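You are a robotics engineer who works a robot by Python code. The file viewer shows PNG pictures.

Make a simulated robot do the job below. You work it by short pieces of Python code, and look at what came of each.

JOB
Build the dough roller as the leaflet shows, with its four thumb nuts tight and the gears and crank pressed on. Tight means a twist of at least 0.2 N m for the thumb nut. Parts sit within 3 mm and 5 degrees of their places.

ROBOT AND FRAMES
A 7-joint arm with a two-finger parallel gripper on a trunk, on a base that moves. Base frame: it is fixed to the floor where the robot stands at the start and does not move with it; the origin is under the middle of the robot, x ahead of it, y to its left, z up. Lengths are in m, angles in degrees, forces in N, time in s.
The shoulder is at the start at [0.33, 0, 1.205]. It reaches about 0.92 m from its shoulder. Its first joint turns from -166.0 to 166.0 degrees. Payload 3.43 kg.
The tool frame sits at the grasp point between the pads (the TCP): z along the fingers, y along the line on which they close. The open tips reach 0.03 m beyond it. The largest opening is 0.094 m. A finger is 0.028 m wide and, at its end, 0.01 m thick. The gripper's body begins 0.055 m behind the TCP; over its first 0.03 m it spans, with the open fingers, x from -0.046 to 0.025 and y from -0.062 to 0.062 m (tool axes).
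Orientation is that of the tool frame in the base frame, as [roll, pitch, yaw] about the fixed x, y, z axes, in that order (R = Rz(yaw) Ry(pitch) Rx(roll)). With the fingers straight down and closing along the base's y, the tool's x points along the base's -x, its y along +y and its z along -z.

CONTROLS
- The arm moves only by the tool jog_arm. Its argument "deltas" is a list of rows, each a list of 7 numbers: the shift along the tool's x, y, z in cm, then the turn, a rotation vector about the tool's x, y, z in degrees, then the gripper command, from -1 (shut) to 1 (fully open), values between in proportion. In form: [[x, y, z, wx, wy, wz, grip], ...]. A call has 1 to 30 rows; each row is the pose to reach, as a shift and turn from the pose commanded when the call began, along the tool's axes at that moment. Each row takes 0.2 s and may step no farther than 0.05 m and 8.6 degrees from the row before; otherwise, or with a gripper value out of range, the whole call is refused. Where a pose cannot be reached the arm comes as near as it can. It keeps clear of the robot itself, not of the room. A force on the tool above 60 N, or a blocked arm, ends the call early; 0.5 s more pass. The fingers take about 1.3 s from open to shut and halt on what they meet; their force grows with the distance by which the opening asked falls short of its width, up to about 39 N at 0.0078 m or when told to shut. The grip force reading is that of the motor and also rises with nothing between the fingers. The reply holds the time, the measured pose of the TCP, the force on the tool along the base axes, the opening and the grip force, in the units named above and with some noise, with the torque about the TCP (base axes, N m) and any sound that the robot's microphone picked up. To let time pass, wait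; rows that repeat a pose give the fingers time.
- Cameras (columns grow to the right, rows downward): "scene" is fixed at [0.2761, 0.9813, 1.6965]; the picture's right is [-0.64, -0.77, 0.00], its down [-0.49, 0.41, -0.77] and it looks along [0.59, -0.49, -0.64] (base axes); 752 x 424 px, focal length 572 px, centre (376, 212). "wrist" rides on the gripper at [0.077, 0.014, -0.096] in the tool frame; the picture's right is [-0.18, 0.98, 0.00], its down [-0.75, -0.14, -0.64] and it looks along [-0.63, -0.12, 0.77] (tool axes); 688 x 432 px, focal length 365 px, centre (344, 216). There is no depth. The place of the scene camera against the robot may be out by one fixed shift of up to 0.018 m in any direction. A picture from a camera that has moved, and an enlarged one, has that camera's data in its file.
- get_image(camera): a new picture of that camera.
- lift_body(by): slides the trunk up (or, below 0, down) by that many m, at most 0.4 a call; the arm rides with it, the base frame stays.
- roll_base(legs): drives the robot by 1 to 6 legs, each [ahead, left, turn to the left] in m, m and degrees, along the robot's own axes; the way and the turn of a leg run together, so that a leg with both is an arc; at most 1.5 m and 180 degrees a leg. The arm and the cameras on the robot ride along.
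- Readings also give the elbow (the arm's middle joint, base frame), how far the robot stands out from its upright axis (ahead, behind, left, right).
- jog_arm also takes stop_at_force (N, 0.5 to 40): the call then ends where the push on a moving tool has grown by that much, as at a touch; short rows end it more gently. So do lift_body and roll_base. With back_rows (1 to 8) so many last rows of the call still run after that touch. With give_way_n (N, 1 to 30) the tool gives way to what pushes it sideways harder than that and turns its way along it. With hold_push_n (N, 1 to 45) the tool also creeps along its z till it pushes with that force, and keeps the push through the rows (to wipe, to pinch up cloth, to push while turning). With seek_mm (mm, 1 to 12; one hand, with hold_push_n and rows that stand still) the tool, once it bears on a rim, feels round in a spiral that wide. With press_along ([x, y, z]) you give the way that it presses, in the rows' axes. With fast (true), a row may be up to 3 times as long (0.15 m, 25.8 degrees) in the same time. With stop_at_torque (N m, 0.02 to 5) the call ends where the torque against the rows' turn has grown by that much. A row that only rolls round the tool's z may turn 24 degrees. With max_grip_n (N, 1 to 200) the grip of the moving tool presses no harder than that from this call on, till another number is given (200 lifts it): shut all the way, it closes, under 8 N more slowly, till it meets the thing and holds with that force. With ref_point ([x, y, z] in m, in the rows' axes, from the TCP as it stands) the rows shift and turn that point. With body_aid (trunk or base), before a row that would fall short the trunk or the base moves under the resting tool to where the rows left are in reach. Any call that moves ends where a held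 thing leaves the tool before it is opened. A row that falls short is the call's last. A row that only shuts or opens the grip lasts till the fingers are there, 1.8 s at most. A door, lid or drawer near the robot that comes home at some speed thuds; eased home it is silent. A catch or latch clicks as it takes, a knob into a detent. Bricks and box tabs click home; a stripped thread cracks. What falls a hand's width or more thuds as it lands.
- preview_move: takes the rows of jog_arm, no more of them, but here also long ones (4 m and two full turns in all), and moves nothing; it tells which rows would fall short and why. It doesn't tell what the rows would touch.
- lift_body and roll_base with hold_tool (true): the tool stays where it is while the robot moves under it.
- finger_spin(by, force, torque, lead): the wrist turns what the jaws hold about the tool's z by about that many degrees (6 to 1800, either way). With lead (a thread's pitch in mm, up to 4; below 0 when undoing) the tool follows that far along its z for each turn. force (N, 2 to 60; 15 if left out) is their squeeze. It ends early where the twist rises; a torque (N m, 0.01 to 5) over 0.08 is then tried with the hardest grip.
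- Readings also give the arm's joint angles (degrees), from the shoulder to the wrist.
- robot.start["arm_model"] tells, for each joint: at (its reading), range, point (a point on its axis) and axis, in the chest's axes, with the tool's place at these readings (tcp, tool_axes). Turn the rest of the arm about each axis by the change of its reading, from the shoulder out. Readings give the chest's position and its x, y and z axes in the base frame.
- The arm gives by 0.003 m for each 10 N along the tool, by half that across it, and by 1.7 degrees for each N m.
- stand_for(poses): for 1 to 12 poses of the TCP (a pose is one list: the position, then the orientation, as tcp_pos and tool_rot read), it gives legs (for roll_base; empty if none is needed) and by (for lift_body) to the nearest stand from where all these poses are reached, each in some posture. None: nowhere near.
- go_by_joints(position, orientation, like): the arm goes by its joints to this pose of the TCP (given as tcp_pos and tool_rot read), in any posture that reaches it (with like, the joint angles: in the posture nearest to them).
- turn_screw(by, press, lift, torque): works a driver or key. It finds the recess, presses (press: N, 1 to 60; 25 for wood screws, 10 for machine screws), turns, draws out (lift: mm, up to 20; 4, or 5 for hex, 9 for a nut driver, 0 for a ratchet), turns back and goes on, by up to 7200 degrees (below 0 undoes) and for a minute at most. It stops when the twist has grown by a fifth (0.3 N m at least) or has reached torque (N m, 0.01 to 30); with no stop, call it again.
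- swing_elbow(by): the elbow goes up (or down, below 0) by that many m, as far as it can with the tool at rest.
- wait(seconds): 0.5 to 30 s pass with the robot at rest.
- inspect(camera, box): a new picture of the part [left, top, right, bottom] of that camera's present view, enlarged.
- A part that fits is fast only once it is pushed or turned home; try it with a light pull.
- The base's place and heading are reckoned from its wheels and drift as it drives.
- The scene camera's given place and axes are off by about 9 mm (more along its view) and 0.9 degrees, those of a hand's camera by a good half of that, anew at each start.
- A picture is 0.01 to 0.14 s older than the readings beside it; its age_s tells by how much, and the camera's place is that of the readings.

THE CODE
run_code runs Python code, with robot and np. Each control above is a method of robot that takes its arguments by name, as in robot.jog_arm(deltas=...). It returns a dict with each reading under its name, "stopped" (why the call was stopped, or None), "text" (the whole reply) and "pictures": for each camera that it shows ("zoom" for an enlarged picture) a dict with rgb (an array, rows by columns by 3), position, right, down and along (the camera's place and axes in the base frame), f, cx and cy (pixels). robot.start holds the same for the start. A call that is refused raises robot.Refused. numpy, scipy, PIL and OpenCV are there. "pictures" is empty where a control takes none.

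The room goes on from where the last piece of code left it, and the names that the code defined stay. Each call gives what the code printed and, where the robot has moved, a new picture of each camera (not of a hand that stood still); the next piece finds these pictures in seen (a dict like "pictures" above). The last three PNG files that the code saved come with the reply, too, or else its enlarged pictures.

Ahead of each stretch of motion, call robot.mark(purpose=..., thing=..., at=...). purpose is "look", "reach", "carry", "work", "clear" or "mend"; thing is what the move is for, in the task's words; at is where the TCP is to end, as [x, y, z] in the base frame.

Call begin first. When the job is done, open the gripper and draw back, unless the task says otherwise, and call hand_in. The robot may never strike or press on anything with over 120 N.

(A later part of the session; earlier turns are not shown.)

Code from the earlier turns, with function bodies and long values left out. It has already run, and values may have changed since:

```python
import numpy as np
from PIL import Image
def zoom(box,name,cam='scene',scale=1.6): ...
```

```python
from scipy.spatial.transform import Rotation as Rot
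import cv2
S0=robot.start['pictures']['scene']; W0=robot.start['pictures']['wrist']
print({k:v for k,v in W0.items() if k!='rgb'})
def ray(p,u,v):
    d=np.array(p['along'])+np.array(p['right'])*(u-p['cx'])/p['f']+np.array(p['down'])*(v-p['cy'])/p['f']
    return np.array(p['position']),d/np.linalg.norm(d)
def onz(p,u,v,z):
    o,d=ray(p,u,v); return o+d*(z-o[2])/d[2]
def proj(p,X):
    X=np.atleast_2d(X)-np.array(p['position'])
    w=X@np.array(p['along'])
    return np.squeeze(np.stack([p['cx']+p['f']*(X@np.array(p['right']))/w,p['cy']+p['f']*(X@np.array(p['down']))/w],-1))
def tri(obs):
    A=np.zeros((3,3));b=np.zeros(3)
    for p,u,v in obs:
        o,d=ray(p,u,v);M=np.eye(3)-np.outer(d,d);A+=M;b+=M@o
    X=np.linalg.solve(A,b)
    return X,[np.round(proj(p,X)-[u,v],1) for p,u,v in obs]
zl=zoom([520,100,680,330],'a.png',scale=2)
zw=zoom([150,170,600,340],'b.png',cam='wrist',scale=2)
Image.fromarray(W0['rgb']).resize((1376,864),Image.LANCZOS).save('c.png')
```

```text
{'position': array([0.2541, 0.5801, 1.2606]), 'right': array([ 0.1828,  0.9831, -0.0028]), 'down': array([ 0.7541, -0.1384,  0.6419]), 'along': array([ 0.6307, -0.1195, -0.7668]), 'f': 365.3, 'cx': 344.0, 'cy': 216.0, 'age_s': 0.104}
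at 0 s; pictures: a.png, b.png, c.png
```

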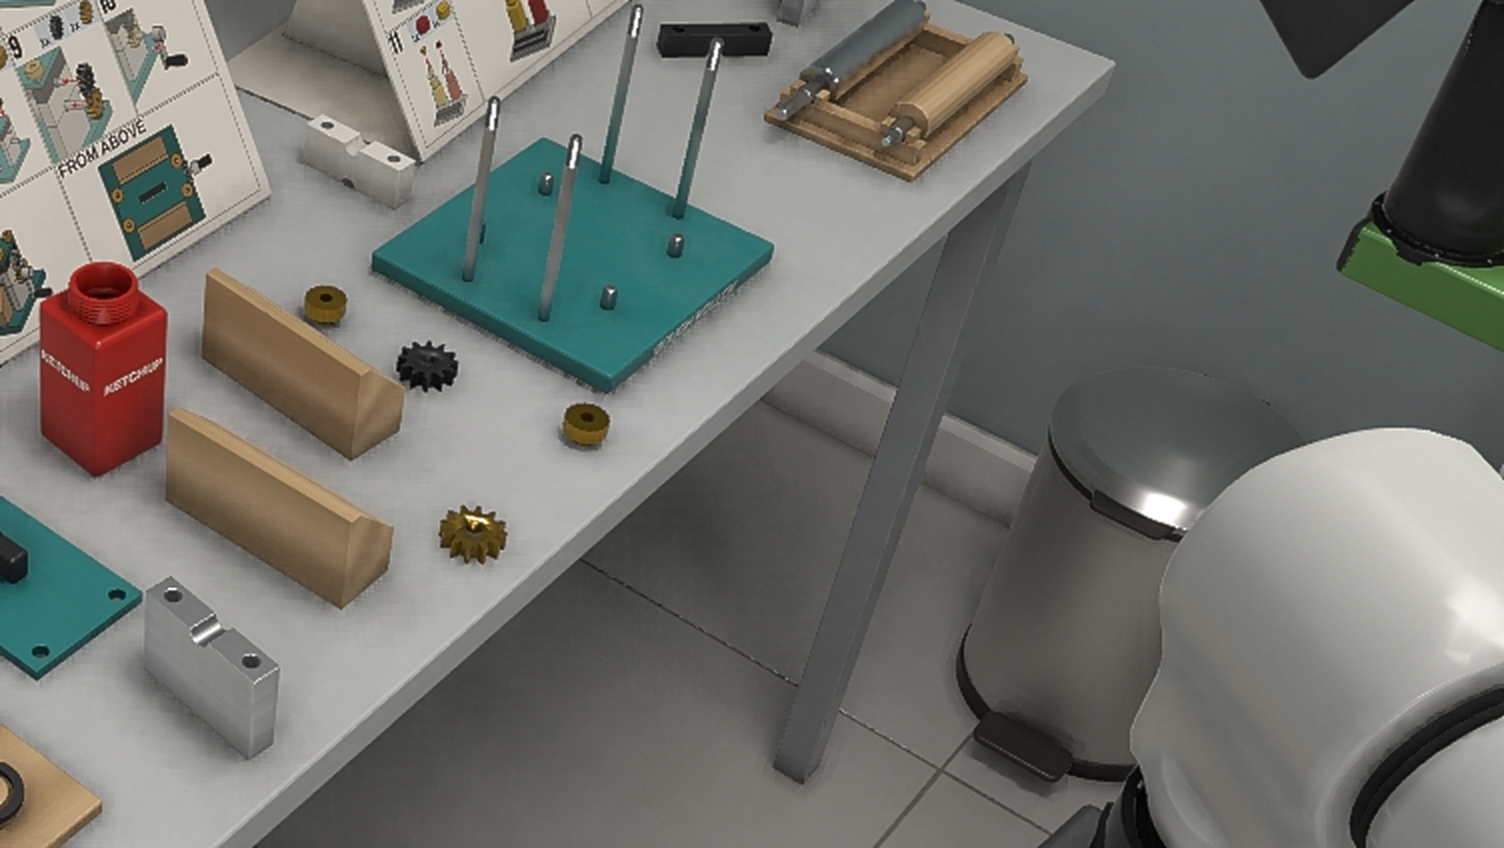

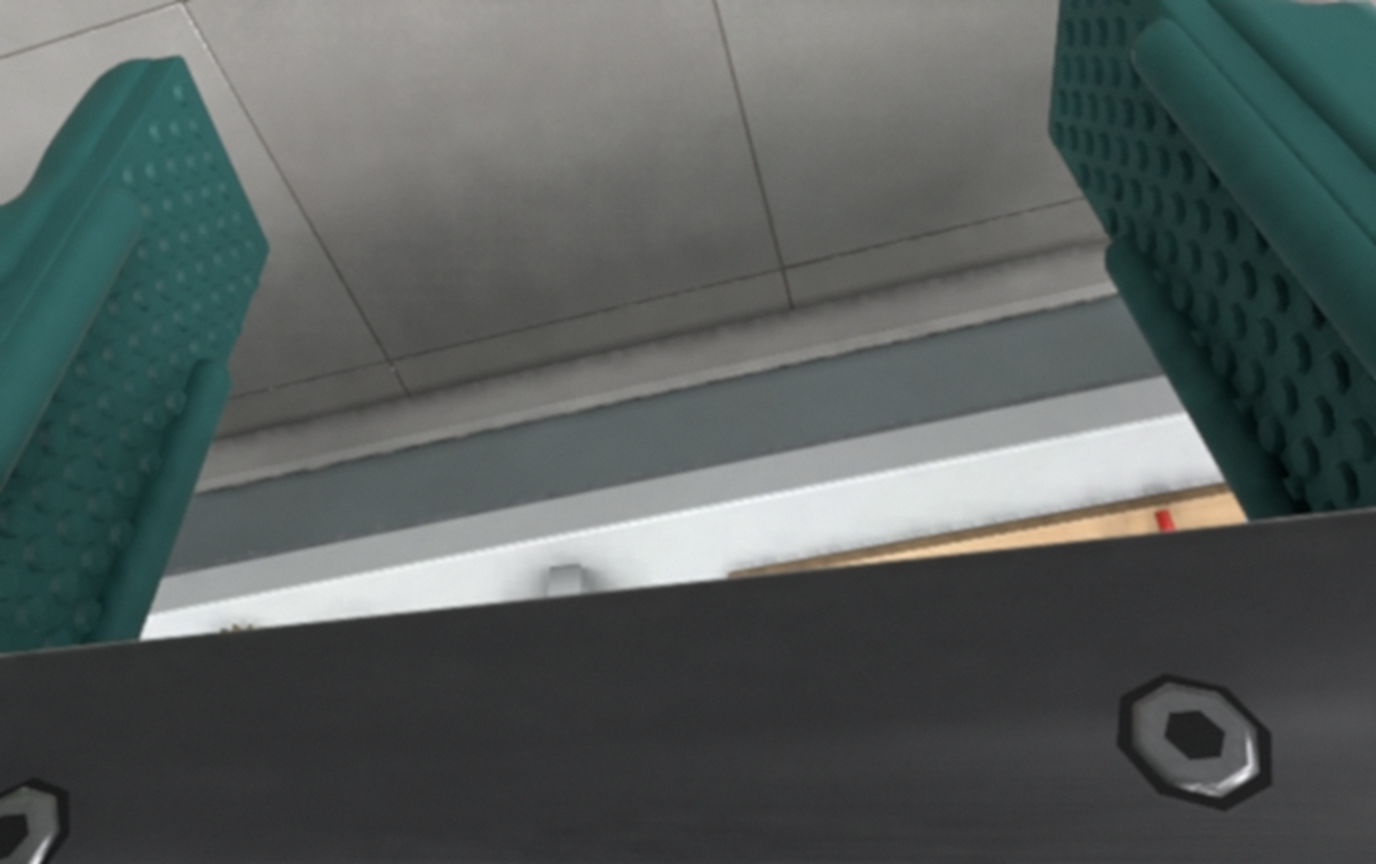

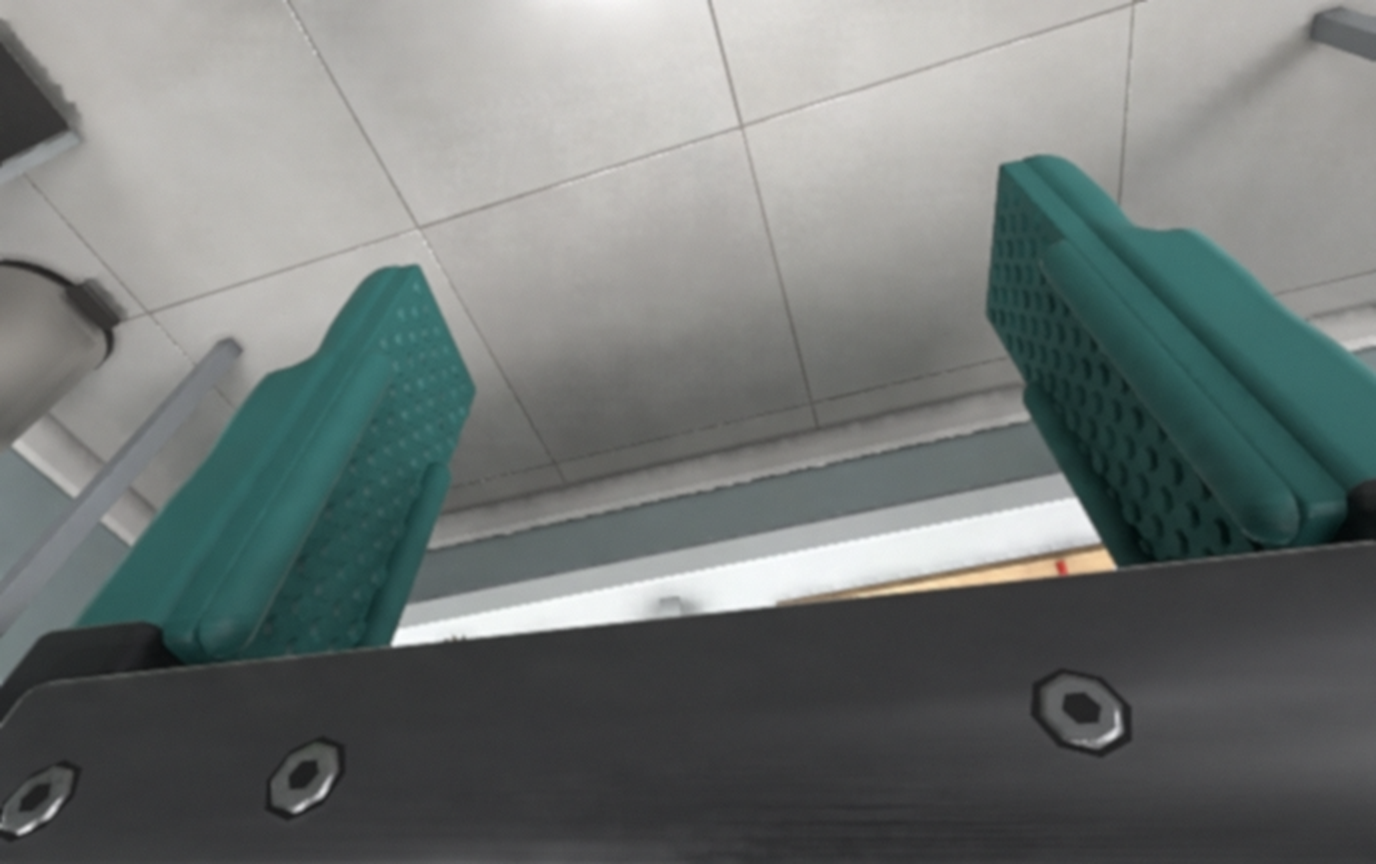

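```python
print(tri([(zl,273/2,741/2),(zw,550/2,567/2)]))
print(tri([(zl,251/2,757/2),(zw,582/2,565/2)]))
print(tri([(zl,101/2,803/2),(zw,730/2,575/2)]))
print(onz(zl,803/2,783/2,0), onz(W0,238/2,345/2,0))
for zt in (0.85,0.9):
    print(zt)
    for n,(u,v) in dict(corner=(647,117),edge1=(305,423),edge2=(500,247),base=(499,172),blockA=(401,292),blockB=(563,102),roll=(590,128),sp1=(442,147),sp2=(148,328),cap1=(538,113),cap2=(211,280),top=(339,253),nut1=(432,187),nut2=(503,218),nut3=(229,303),nut4=(414,95),gb=(460,202),gy=(472,248),crank=(143,380),wall=(0,292)).items():
        print(' ',n,onz(S0,u,v,zt).round(3))
```

```text
(array([0.7935874 , 0.44614418, 0.84844238]), [array([-2.6,  8.9]), array([-4.9,  6.5])])
(array([0.78883474, 0.46654603, 0.85399659]), [array([-2.6,  9.6]), array([-5.1,  7. ])])
(array([0.80825442, 0.55127081, 0.86085338]), [array([-2.6, 12.2]), array([-5.7,  8.9])])
[ 0.92939883 -0.49469854  0.        ] [ 0.89571412 -0.48130757  0.        ]
0.85
  corner [ 0.89  -0.559  0.85 ]
  edge1 [0.727 0.753 0.85 ]
  edge2 [0.799 0.195 0.85 ]
  base [ 0.984 -0.017  0.85 ]
  blockA [0.839 0.447 0.85 ]
  blockB [ 1.101 -0.446  0.85 ]
  roll [ 0.961 -0.379  0.85 ]
  sp1 [1.159 0.012 0.85 ]
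  sp2 [1.074 0.869 0.85 ]
  cap1 [ 1.108 -0.334  0.85 ]
  cap2 [1.111 0.721 0.85 ]
  top [1.007 0.474 0.85 ]
  nut1 [1.048 0.157 0.85 ]
  nut2 [0.859 0.115 0.85 ]
  nut3 [1.032 0.723 0.85 ]
  nut4 [ 1.423 -0.129  0.85 ]
  gb [0.963 0.148 0.85 ]
  gy [0.836 0.244 0.85 ]
  crank [0.971 0.921 0.85 ]
  wall [1.35  1.058 0.85 ]
0.9
  corner [ 0.854 -0.468  0.9  ]
  edge1 [0.7   0.767 0.9  ]
  edge2 [0.768 0.241 0.9  ]
  base [0.943 0.042 0.9  ]
  blockA [0.806 0.478 0.9  ]
  blockB [ 1.052 -0.361  0.9  ]
  roll [ 0.92  -0.298  0.9  ]
  sp1 [1.107 0.069 0.9  ]
  sp2 [1.027 0.876 0.9  ]
  cap1 [ 1.059 -0.256  0.9  ]
  cap2 [1.061 0.736 0.9  ]
  top [0.964 0.504 0.9  ]
  nut1 [1.002 0.206 0.9  ]
  nut2 [0.824 0.166 0.9  ]
  nut3 [0.988 0.738 0.9  ]
  nut4 [ 1.355 -0.064  0.9  ]
  gb [0.922 0.197 0.9  ]
  gy [0.803 0.287 0.9  ]
  crank [0.93  0.925 0.9  ]
  wall [1.286 1.054 0.9  ]
at 0 s; pictures: none, as the robot has not moved
```

```python
z=zoom([560,0,752,424],'a.png',scale=2)
for zz in (0,0.1,0.2,0.3): print(zz,onz(W0,38,68,zz).round(3),onz(W0,0,10,zz).round(3),onz(W0,0,90,zz).round(3))
for P in ([0.33,0,1.205],[0.33,0,1.305],[0.55,0,1.2],[0.55,0,1.35],[0.55,0,0.3],[0.15,0.325,1.235],[0.33,0.566,1.369],[0.33,0.566,1.164]): print(P,proj(S0,P).round())
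for i in range(5):
    r=robot.get_image(camera='wrist'); p=r['pictures']['wrist']; print(p['position'],p['along'],p['right'],[k for k in r.keys()])
print(r['text'])
print([m for m in dir(robot) if not m.startswith('_')])
```

```text
0 [ 0.466 -0.511  0.   ] [ 0.291 -0.503  0.   ] [ 0.508 -0.696  0.   ]
0.1 [ 0.449 -0.425  0.1  ] [ 0.288 -0.417  0.1  ] [ 0.488 -0.595  0.1  ]
0.2 [ 0.432 -0.338  0.2  ] [ 0.285 -0.331  0.2  ] [ 0.468 -0.493  0.2  ]
0.3 [ 0.415 -0.252  0.3  ] [ 0.283 -0.245  0.3  ] [ 0.448 -0.392  0.3  ]
[0.33, 0, 1.205] [871. 179.]
[0.33, 0, 1.305] [912. 119.]
[0.55, 0, 1.2] [719. 122.]
[0.55, 0, 1.35] [757.  36.]
[0.55, 0, 0.3] [591. 414.]
[0.15, 0.325, 1.235] [991. 369.]
[0.33, 0.566, 1.369] [741. 284.]
[0.33, 0.566, 1.164] [658. 425.]
[0.2541 0.5801 1.2606] [ 0.6307 -0.1195 -0.7668] [ 0.1828  0.9831 -0.0028] ['stopped', 'text', 'taken', 'pictures']
[0.2541 0.5801 1.2606] [ 0.6307 -0.1195 -0.7668] [ 0.1828  0.9831 -0.0028] ['stopped', 'text', 'taken', 'pictures']
[0.2541 0.5801 1.2606] [ 0.6307 -0.1195 -0.7668] [ 0.1828  0.9831 -0.0028] ['stopped', 'text', 'taken', 'pictures']
[0.2541 0.5801 1.2606] [ 0.6307 -0.1195 -0.7668] [ 0.1828  0.9831 -0.0028] ['stopped', 'text', 'taken', 'pictures']
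[0.2541 0.5801 1.2606] [ 0.6307 -0.1195 -0.7668] [ 0.1828  0.9831 -0.0028] ['stopped', 'text', 'taken', 'pictures']
taken
['Refused', 'start']
at 0 s; pictures: a.png
```

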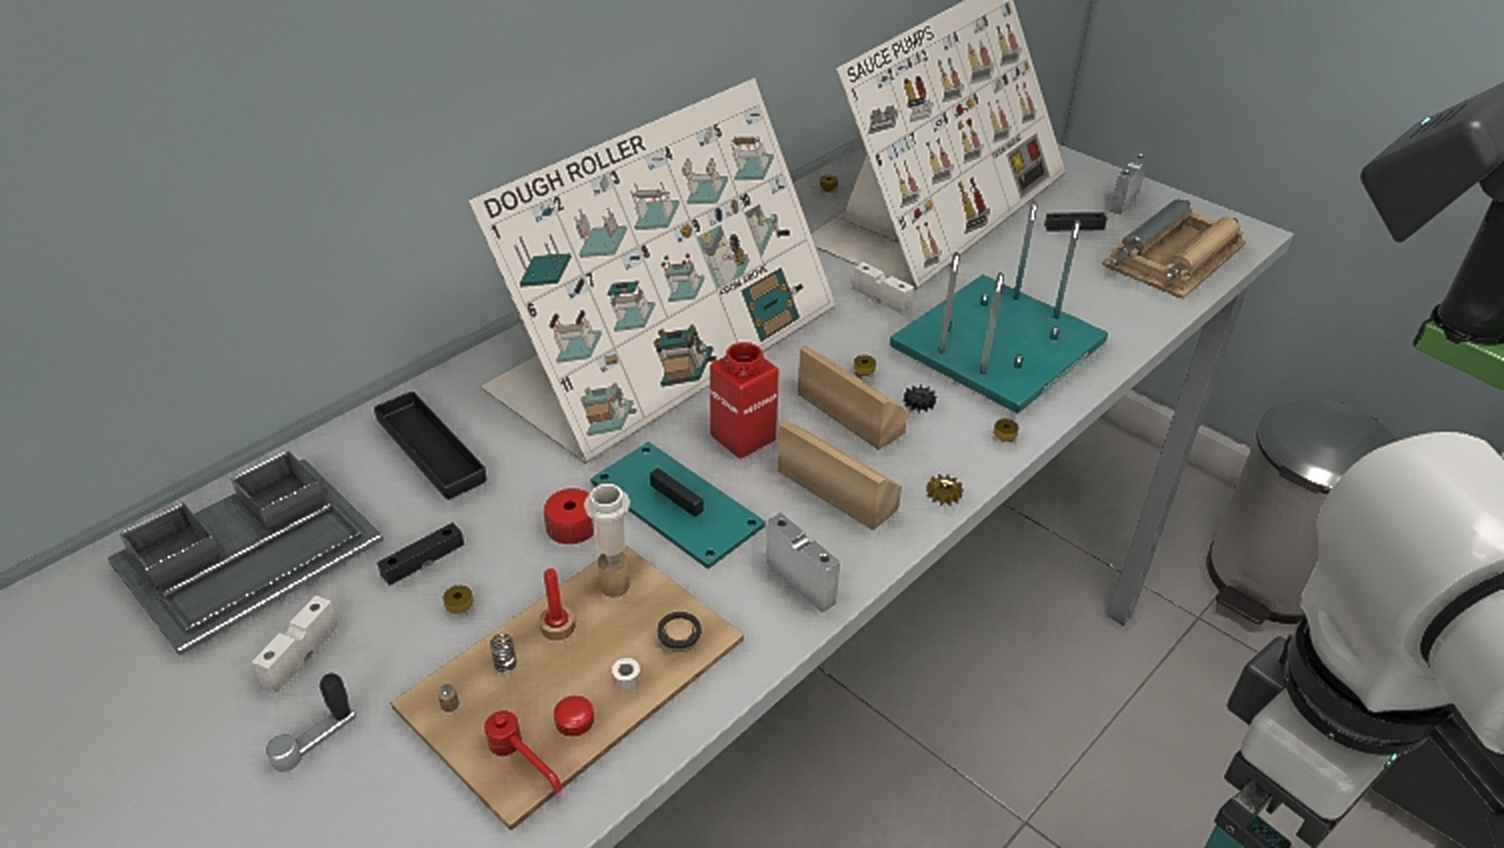

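```python
from PIL import ImageDraw
def zc(P,half,name,cam='scene',ref=None,scale=2):
    if ref is None: ref=S0 if cam=='scene' else robot.get_image(camera='wrist')['pictures']['wrist']
    u,v=proj(ref,P)
    h=half*ref['rgb'].shape[0]/ref['rgb'].shape[1]
    return zoom([int(u-half),int(v-h),int(u+half),int(v+h)],name,cam,scale)
Zb=zoom([436,132,564,208],'a.png',scale=2)
Zr=zoom([375,168,505,268],'b.png',scale=2)
Zt=zoom([450,96,574,166],'c.png',scale=2)
for z in (Zb,Zr,Zt): print(z['f'],z['cx'],z['cy'])
```

```text
3189.4 -315.8 446.3
2424.0 104.6 186.6
3462.8 -447.8 702.6
at 0 s; pictures: a.png, b.png, c.png
```

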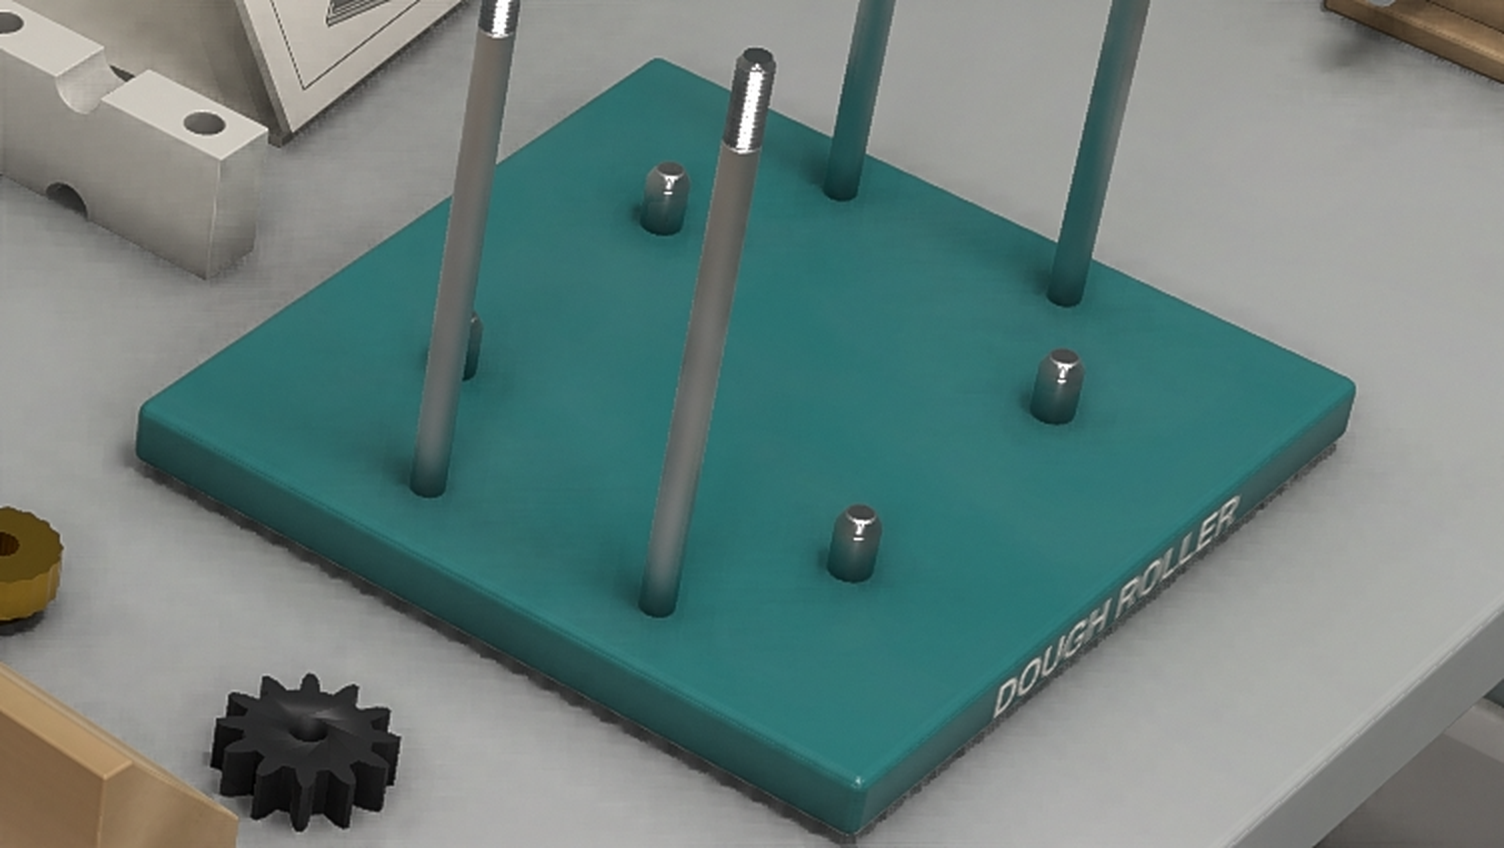

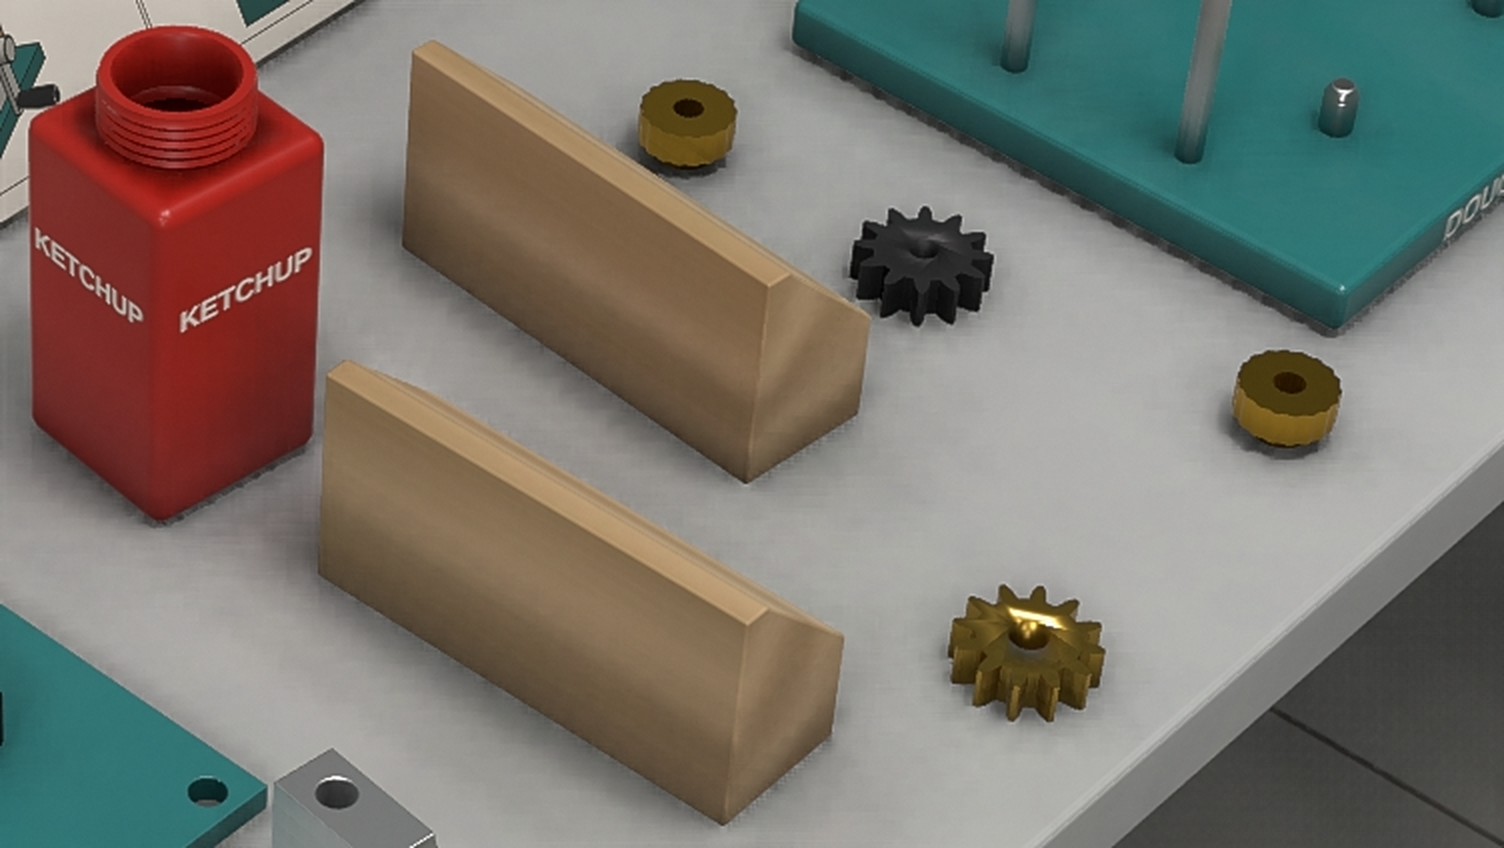

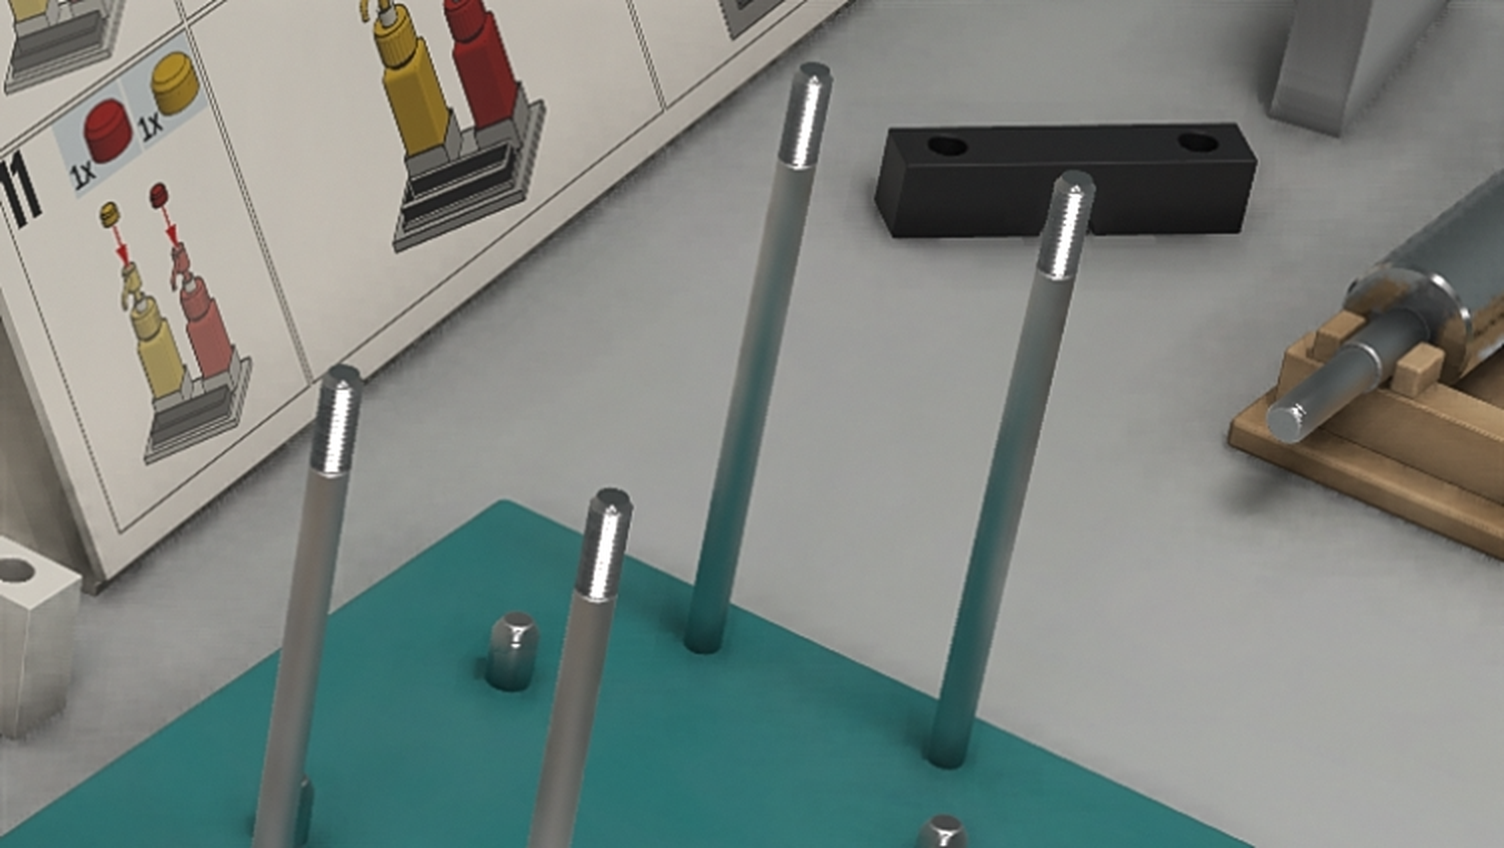

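```python
np.set_printoptions(precision=4,suppress=True,linewidth=160)
ZT=0.85
def Z2(p,u,v,z): return onz(p,u/2,v/2,z)
def hgt(p,u,v,xy):
    o,d=ray(p,u/2,v/2); t=((np.array(xy[:2])-o[:2])@d[:2])/(d[:2]@d[:2]); X=o+t*d; return X[2],np.linalg.norm(X[:2]-xy[:2])
def ang(a,b): return np.degrees(np.arctan2(b[1]-a[1],b[0]-a[0]))
def dist(a,b): return np.linalg.norm(np.array(a)-np.array(b))
c=Z2(Zb,853,838,ZT+0.002); print('corner',c,hgt(Zb,859,783,c))
zp=ZT+0.018
C=[Z2(Zb,*q,zp) for q in [(859,785),(1360,382),(657,55),(136,406)]]
print(np.array(C),[ (round(dist(C[i],C[(i+1)%4]),4),round(ang(C[i],C[(i+1)%4]),1)) for i in range(4)])
Rb=[Z2(Zb,*q,zp) for q in [(657,605),(1065,295),(841,189),(429,485)]]
print(np.array(Rb),[ (round(dist(Rb[i],Rb[(i+1)%4]),4),round(ang(Rb[i],Rb[(i+1)%4]),1)) for i in range(4)])
for q,b in zip([(612,497),(1076,179),(815,70),(343,373)],Rb): print(hgt(Zt,*q,b))
Pb=[Z2(Zb,*q,zp) for q in [(850,566),(1053,409),(661,221)]]
print(np.array(Pb),dist(Pb[0],Pb[1]),dist(Pb[1],Pb[2]),hgt(Zb,860,512,Pb[0]))
for pts,tops in (([(319,572),(724,825),(832,733)],[(328,373),(748,625),(844,637),(767,610)]),([(402,244),(747,484),(858,413)],[(413,51),(770,287),(870,319),(788,275)])):
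    B=[Z2(Zr,*q,ZT) for q in pts]; print(np.array(B),dist(B[0],B[1]),dist(B[1],B[2]),ang(B[1],B[0]),ang(B[1],B[2]))
    h=[hgt(Zr,*q,b) for q,b in zip(tops,B)];print(h, dist(Z2(Zr,*tops[1],h[1][0]),Z2(Zr,*tops[3],h[1][0])))
```

```text
corner [0.8744 0.0754 0.852 ] (np.float64(0.8665680768464666), np.float64(0.0009000781789559873))
[[ 0.8737  0.078   0.868 ]
 [ 0.8962 -0.1224  0.868 ]
 [ 1.0899 -0.1054  0.868 ]
 [ 1.0667  0.0963  0.868 ]] [(np.float64(0.2017), np.float64(-83.6)), (np.float64(0.1945), np.float64(5.0)), (np.float64(0.2031), np.float64(96.6)), (np.float64(0.1939), np.float64(-174.6))]
[[ 0.9421  0.063   0.868 ]
 [ 0.961  -0.0991  0.868 ]
 [ 1.0229 -0.0939  0.868 ]
 [ 1.0038  0.0681  0.868 ]] [(np.float64(0.1631), np.float64(-83.4)), (np.float64(0.0621), np.float64(4.8)), (np.float64(0.1631), np.float64(96.7)), (np.float64(0.0619), np.float64(-175.2))]
(np.float64(1.0068973130801369), np.float64(0.002272267722474456))
(np.float64(1.006779629427311), np.float64(0.0022299807866839176))
(np.float64(1.006878925078602), np.float64(0.0023341911001031283))
(np.float64(1.0068460948439888), np.float64(0.001890034644747766))
[[ 0.9246  0.0201  0.868 ]
 [ 0.9339 -0.0608  0.868 ]
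 [ 1.041  -0.0511  0.868 ]] 0.08141850377254385 0.10752224729670075 (np.float64(0.8825130738049074), np.float64(1.1366342548268943e-05))
[[0.9813 0.3549 0.85  ]
 [0.8469 0.3394 0.85  ]
 [0.8528 0.2955 0.85  ]] 0.13533903128070712 0.04422217020032732 6.609309625451316 -82.29633909161954
[(np.float64(0.9174464402059308), np.float64(0.0012962808841051835)), (np.float64(0.9169345718303841), np.float64(0.0011700214328944278)), (np.float64(0.8828420977900475), np.float64(0.00027760259546884486))] 0.007258622794580374
[[1.0714 0.246  0.85  ]
 [0.9347 0.2443 0.85  ]
 [0.9364 0.2004 0.85  ]] 0.1366501329402546 0.043953675960460875 0.6818819561257214 -87.82692285415867
[(np.float64(0.9172700748628684), np.float64(0.0013126701076317069)), (np.float64(0.9173130143348192), np.float64(0.0011707360798635992)), (np.float64(0.882848663254356), np.float64(0.00040288073923872394))] 0.007127221516557554
at 0 s; pictures: none, as the robot has not moved
```

```python
zA=zoom([362,128,412,176],'t.png',scale=2)
zA2=zoom([225,35,420,230],'t2.png',scale=2)
import matplotlib
```

```text
Traceback (most recent call last):
  File "code11", line 4, in <module>
    import matplotlib
ModuleNotFoundError: No module named 'matplotlib'
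at 0 s; pictures: t.png, t2.png
```

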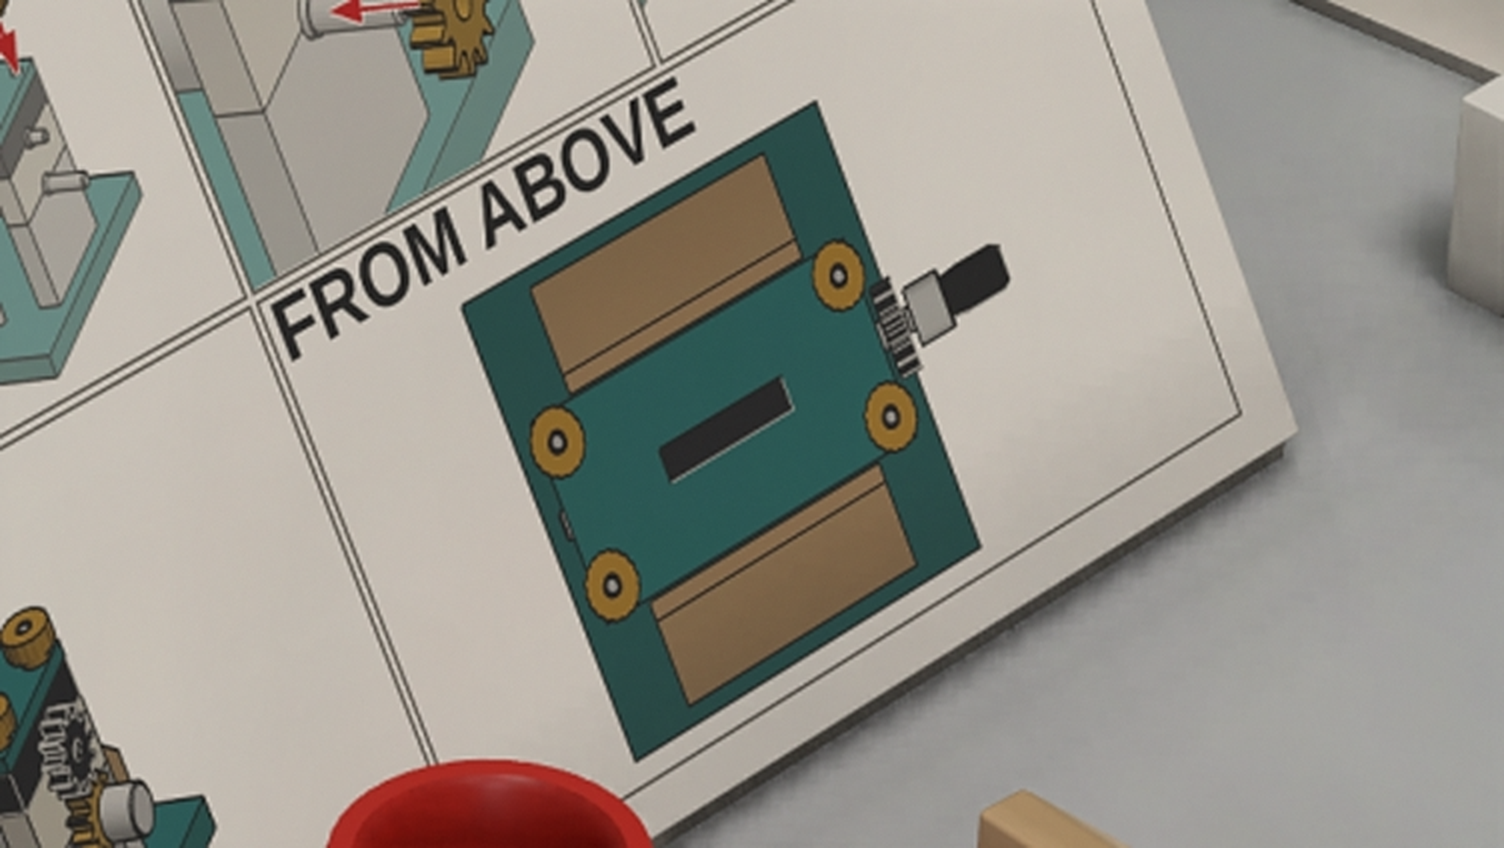

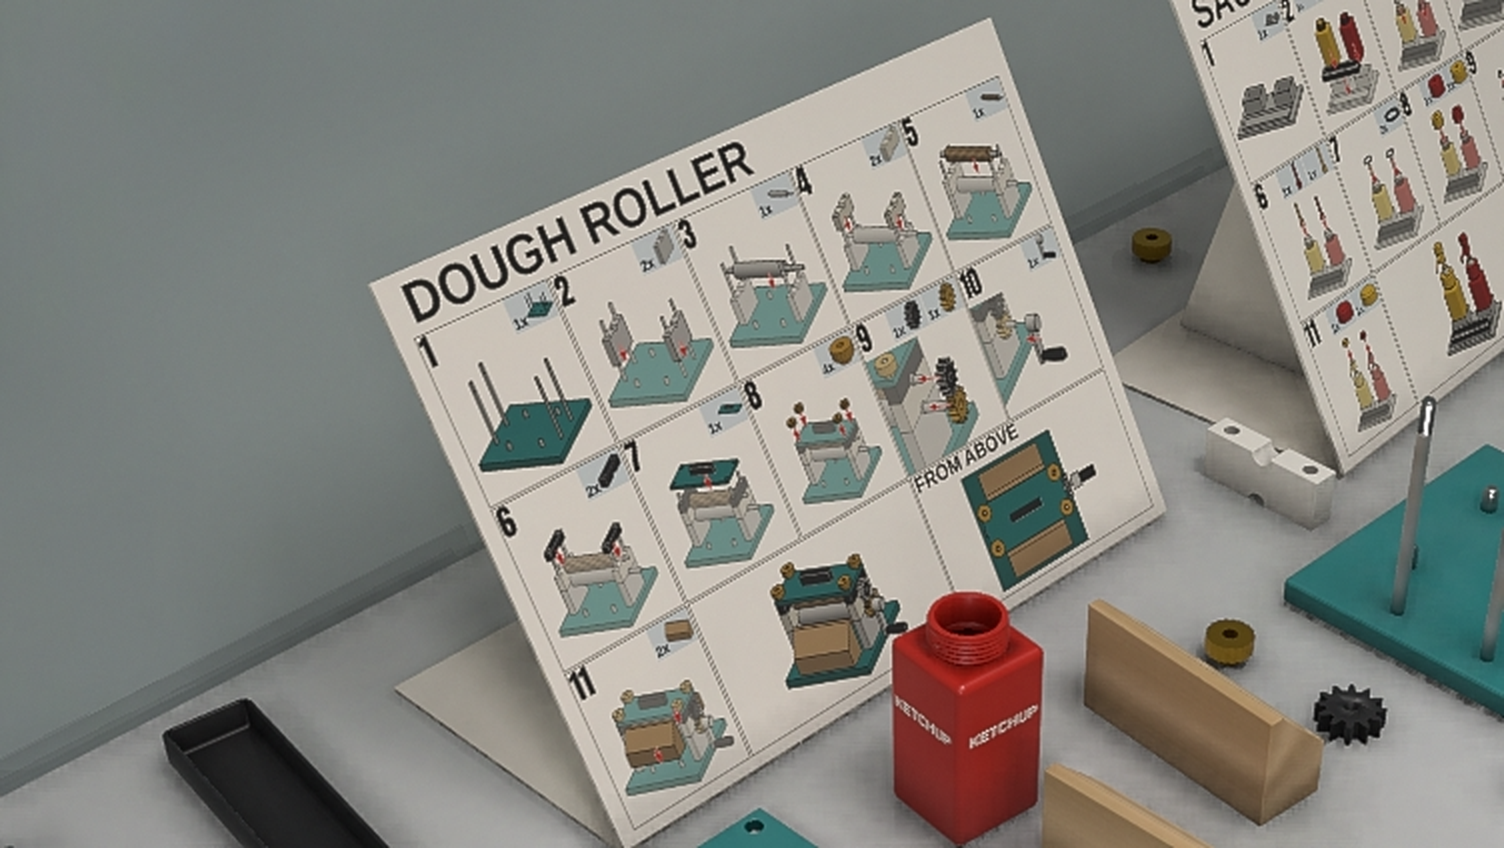

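```python
src=np.float32([(463,305),(817,101),(981,547),(636,762)])/2
k=4
def mm(a,b): return (600+a*k,430+b*k)
dst=np.float32([mm(-101,-96),mm(101,-96),mm(101,96),mm(-101,96)])
H=cv2.getPerspectiveTransform(src,dst)
im=Image.fromarray(cv2.warpPerspective(zA['rgb'],H,(1400,860),flags=cv2.INTER_CUBIC))
im.save('a.png')
for n,q in dict(r1=(531,288),r2=(765,152),r3=(803,258),r4=(570,393),n1=(557,442),n2=(838,275),n3=(891,417),n4=(612,586),r5=(651,603),r6=(690,706),g1=(871,288),g2=(887,278),g3=(920,368),h1=(903,291),h2=(936,270),k=(1000,245)).items():
    p=cv2.perspectiveTransform(np.float32([[q]])/2,H)[0,0]; print(n,((p-[600,430])/k).round(1))
```

```text
r1 [-67.  -88.4]
r2 [ 66.8 -88.6]
r3 [ 66.3 -43.8]
r4 [-67.2 -44.6]
n1 [-81.7 -30.4]
n2 [ 80.1 -30.6]
n3 [80.4 30.5]
n4 [-81.4  30.4]
r5 [-66.3  44.4]
r6 [-66.2  88.3]
g1 [ 93.8 -19.1]
g2 [103.4 -19.3]
g3 [103.4  19.4]
h1 [108.9 -11.3]
h2 [128.8 -11.8]
k [165.   -7.1]
at 0 s; pictures: a.png
```

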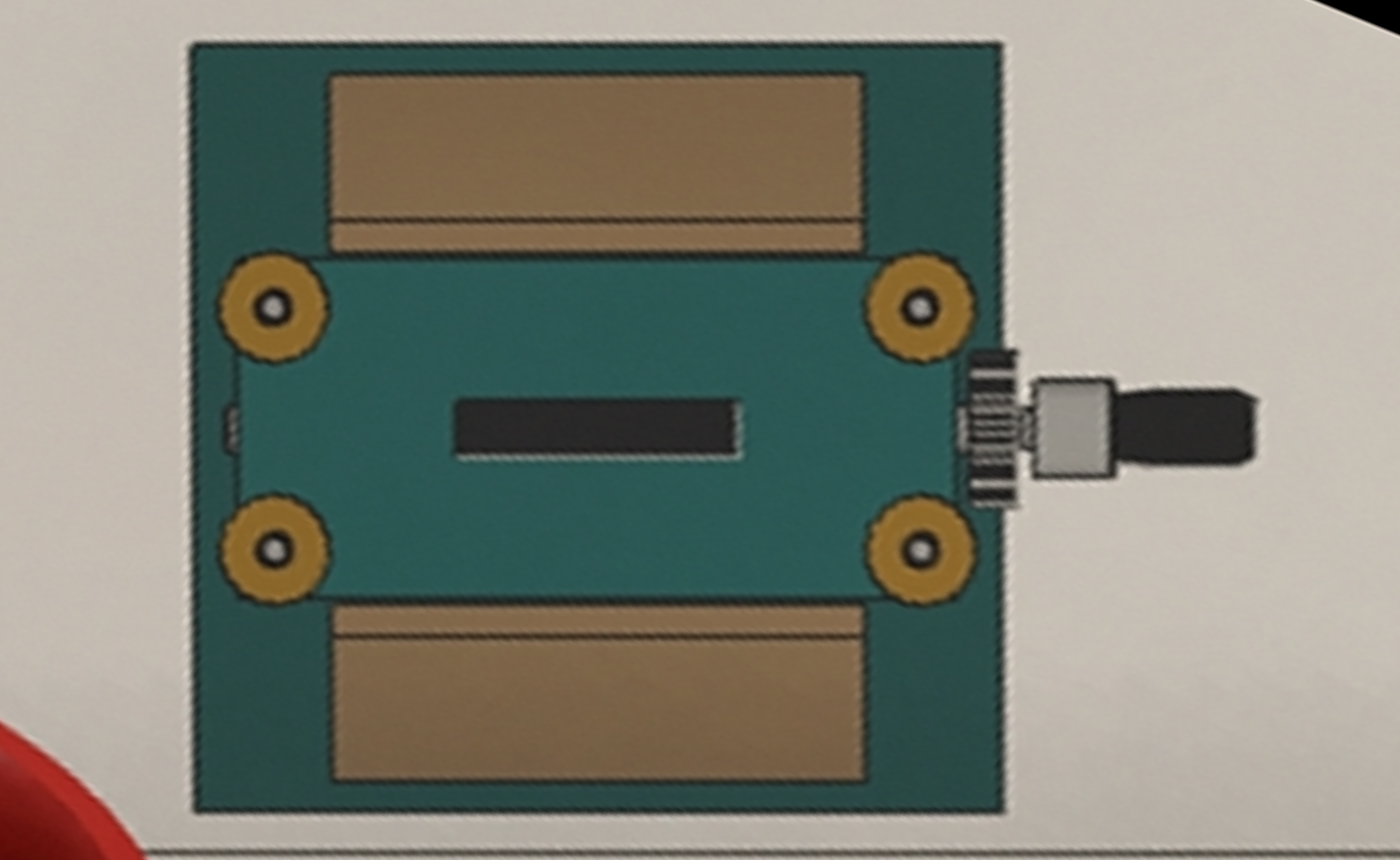

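```python
ZA=zoom([350,245,450,310],'a.png',scale=2)
ZB=zoom([515,68,635,152],'b.png',scale=2)
ZC=zoom([115,290,215,392],'c.png',scale=2)
```

```text
at 0 s; pictures: a.png, b.png, c.png
```

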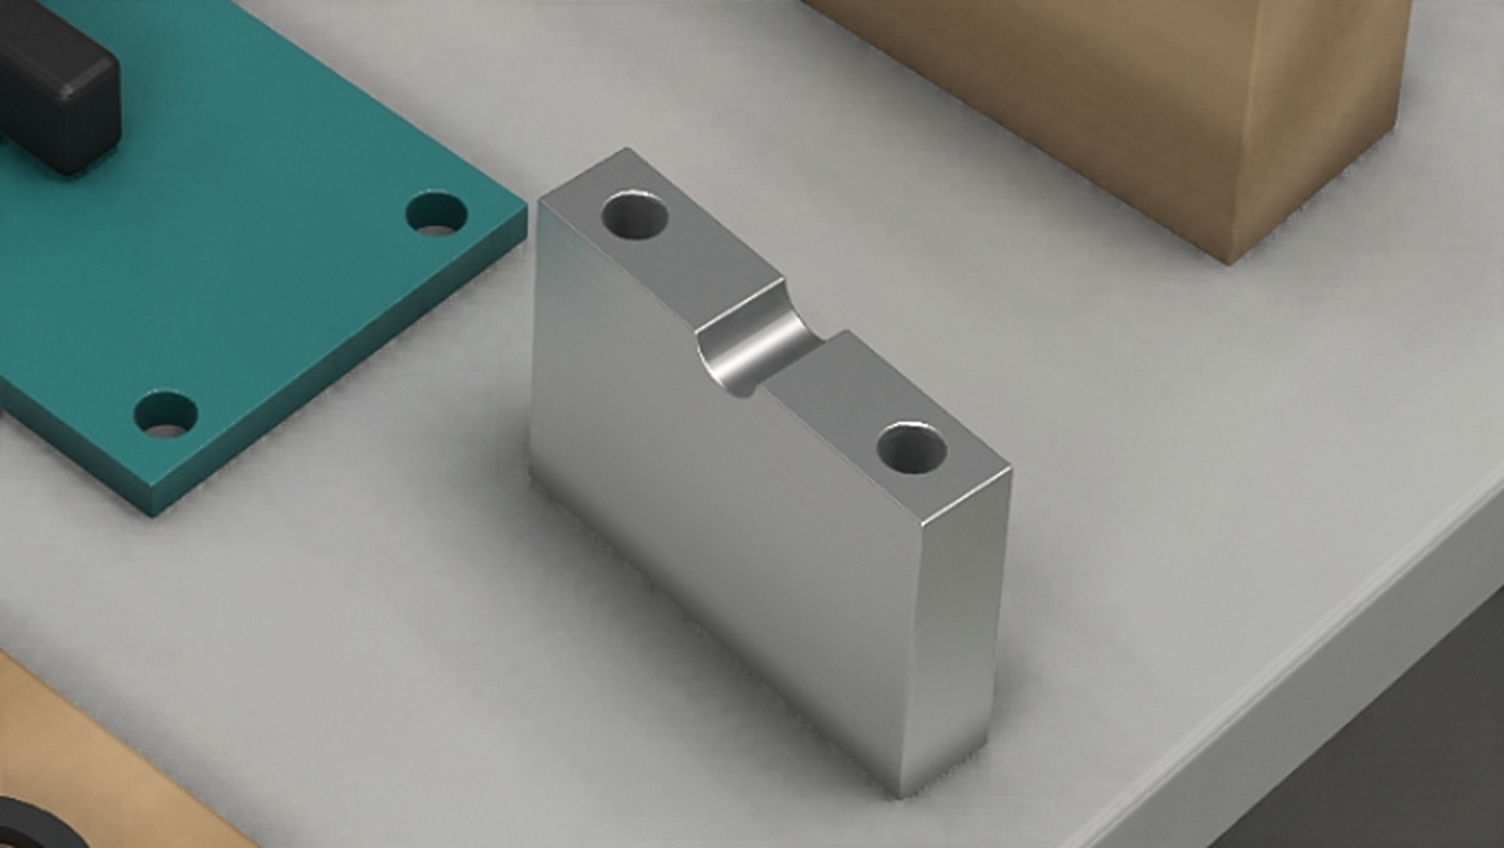

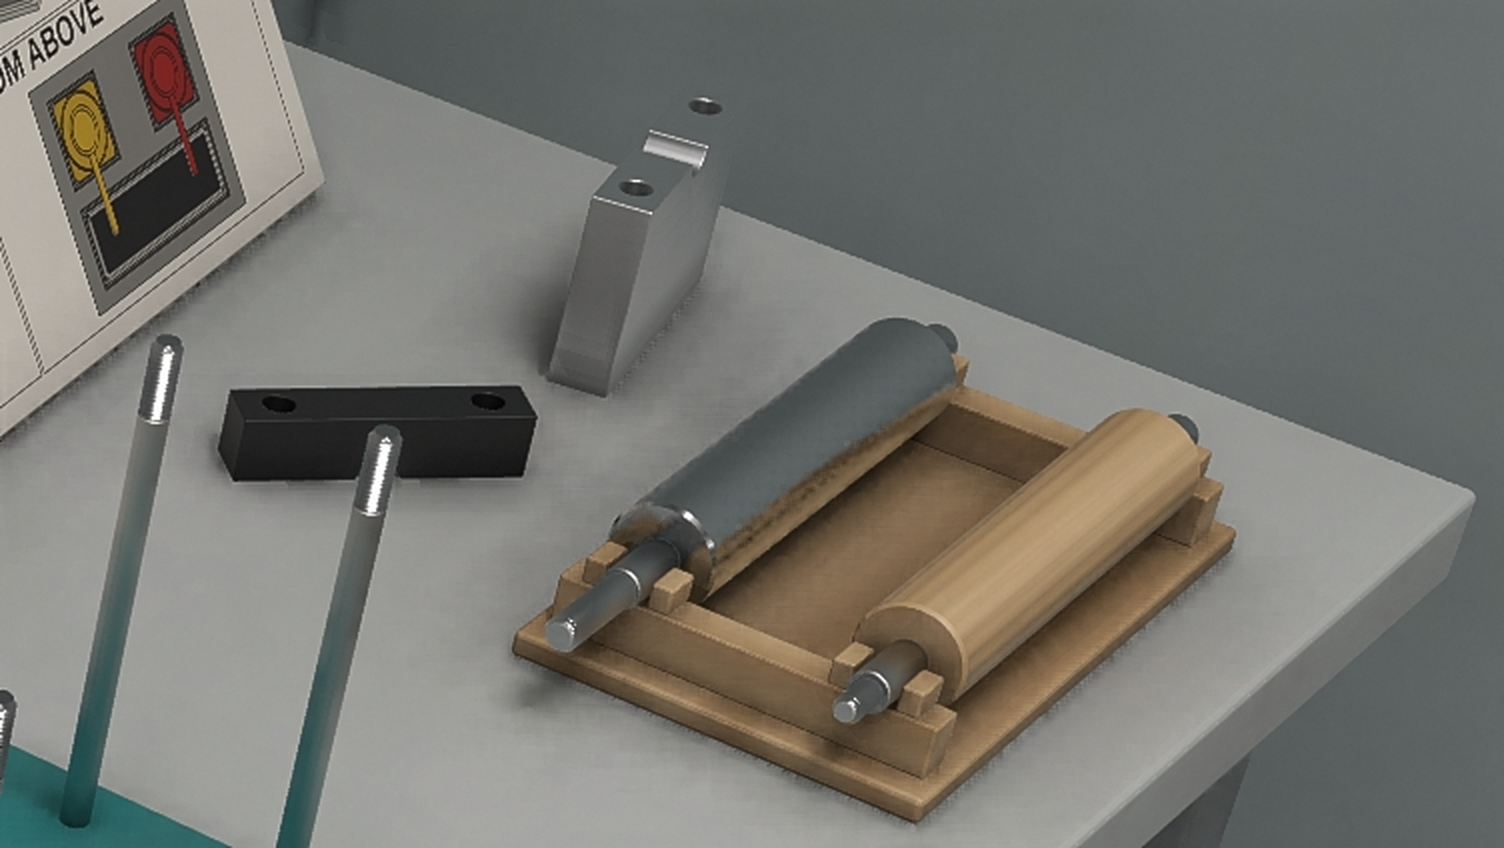

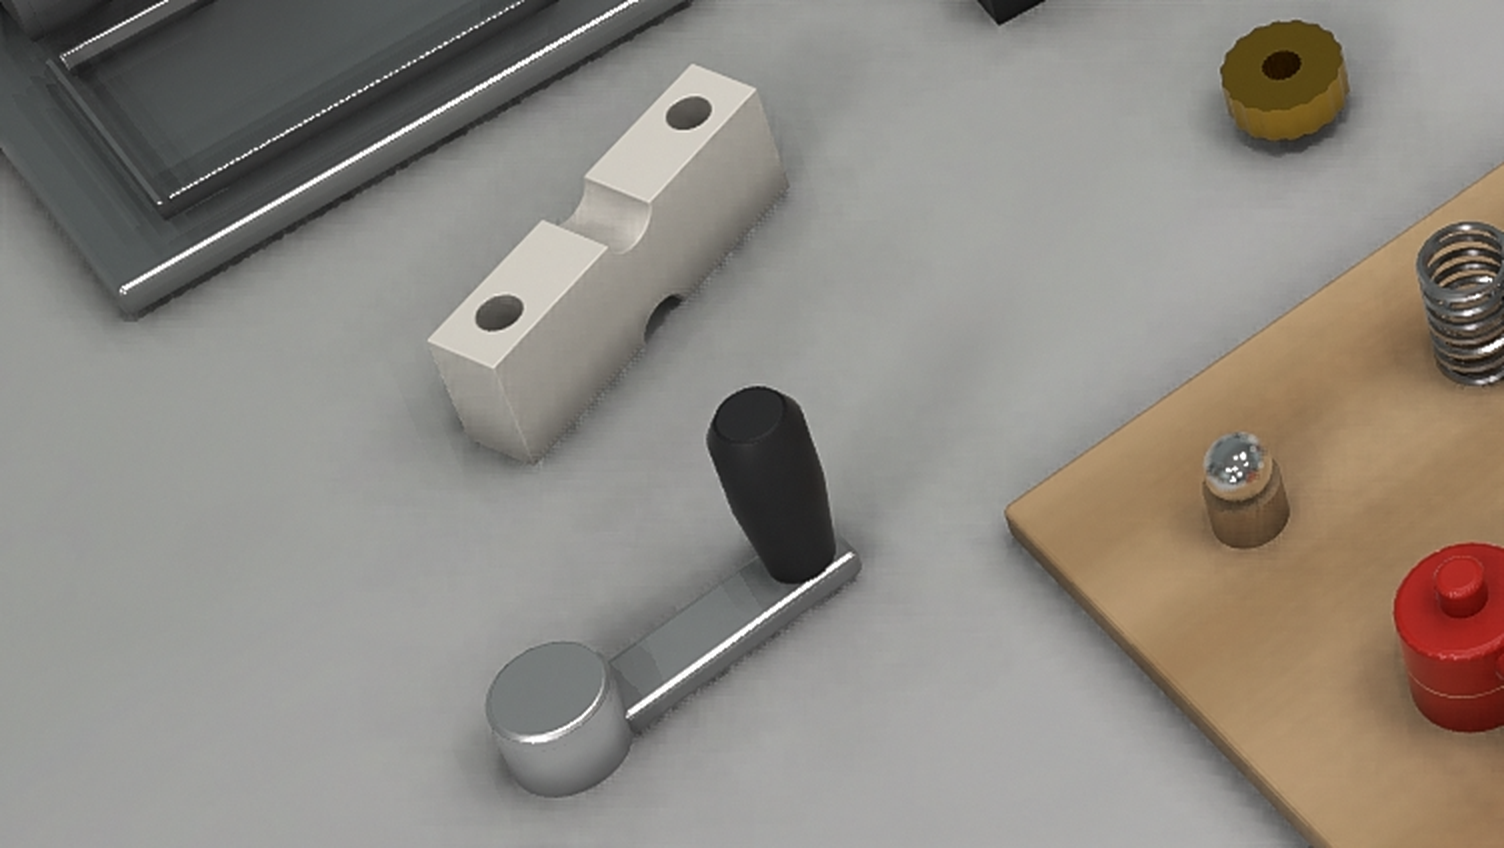

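```python
ZD=zoom([285,215,395,288],'a.png',scale=2)
ZE=zoom([170,250,270,312],'b.png',scale=2)
ZF=zoom([390,80,490,160],'c.png',scale=2)
```

```text
at 0 s; pictures: a.png, b.png, c.png
```

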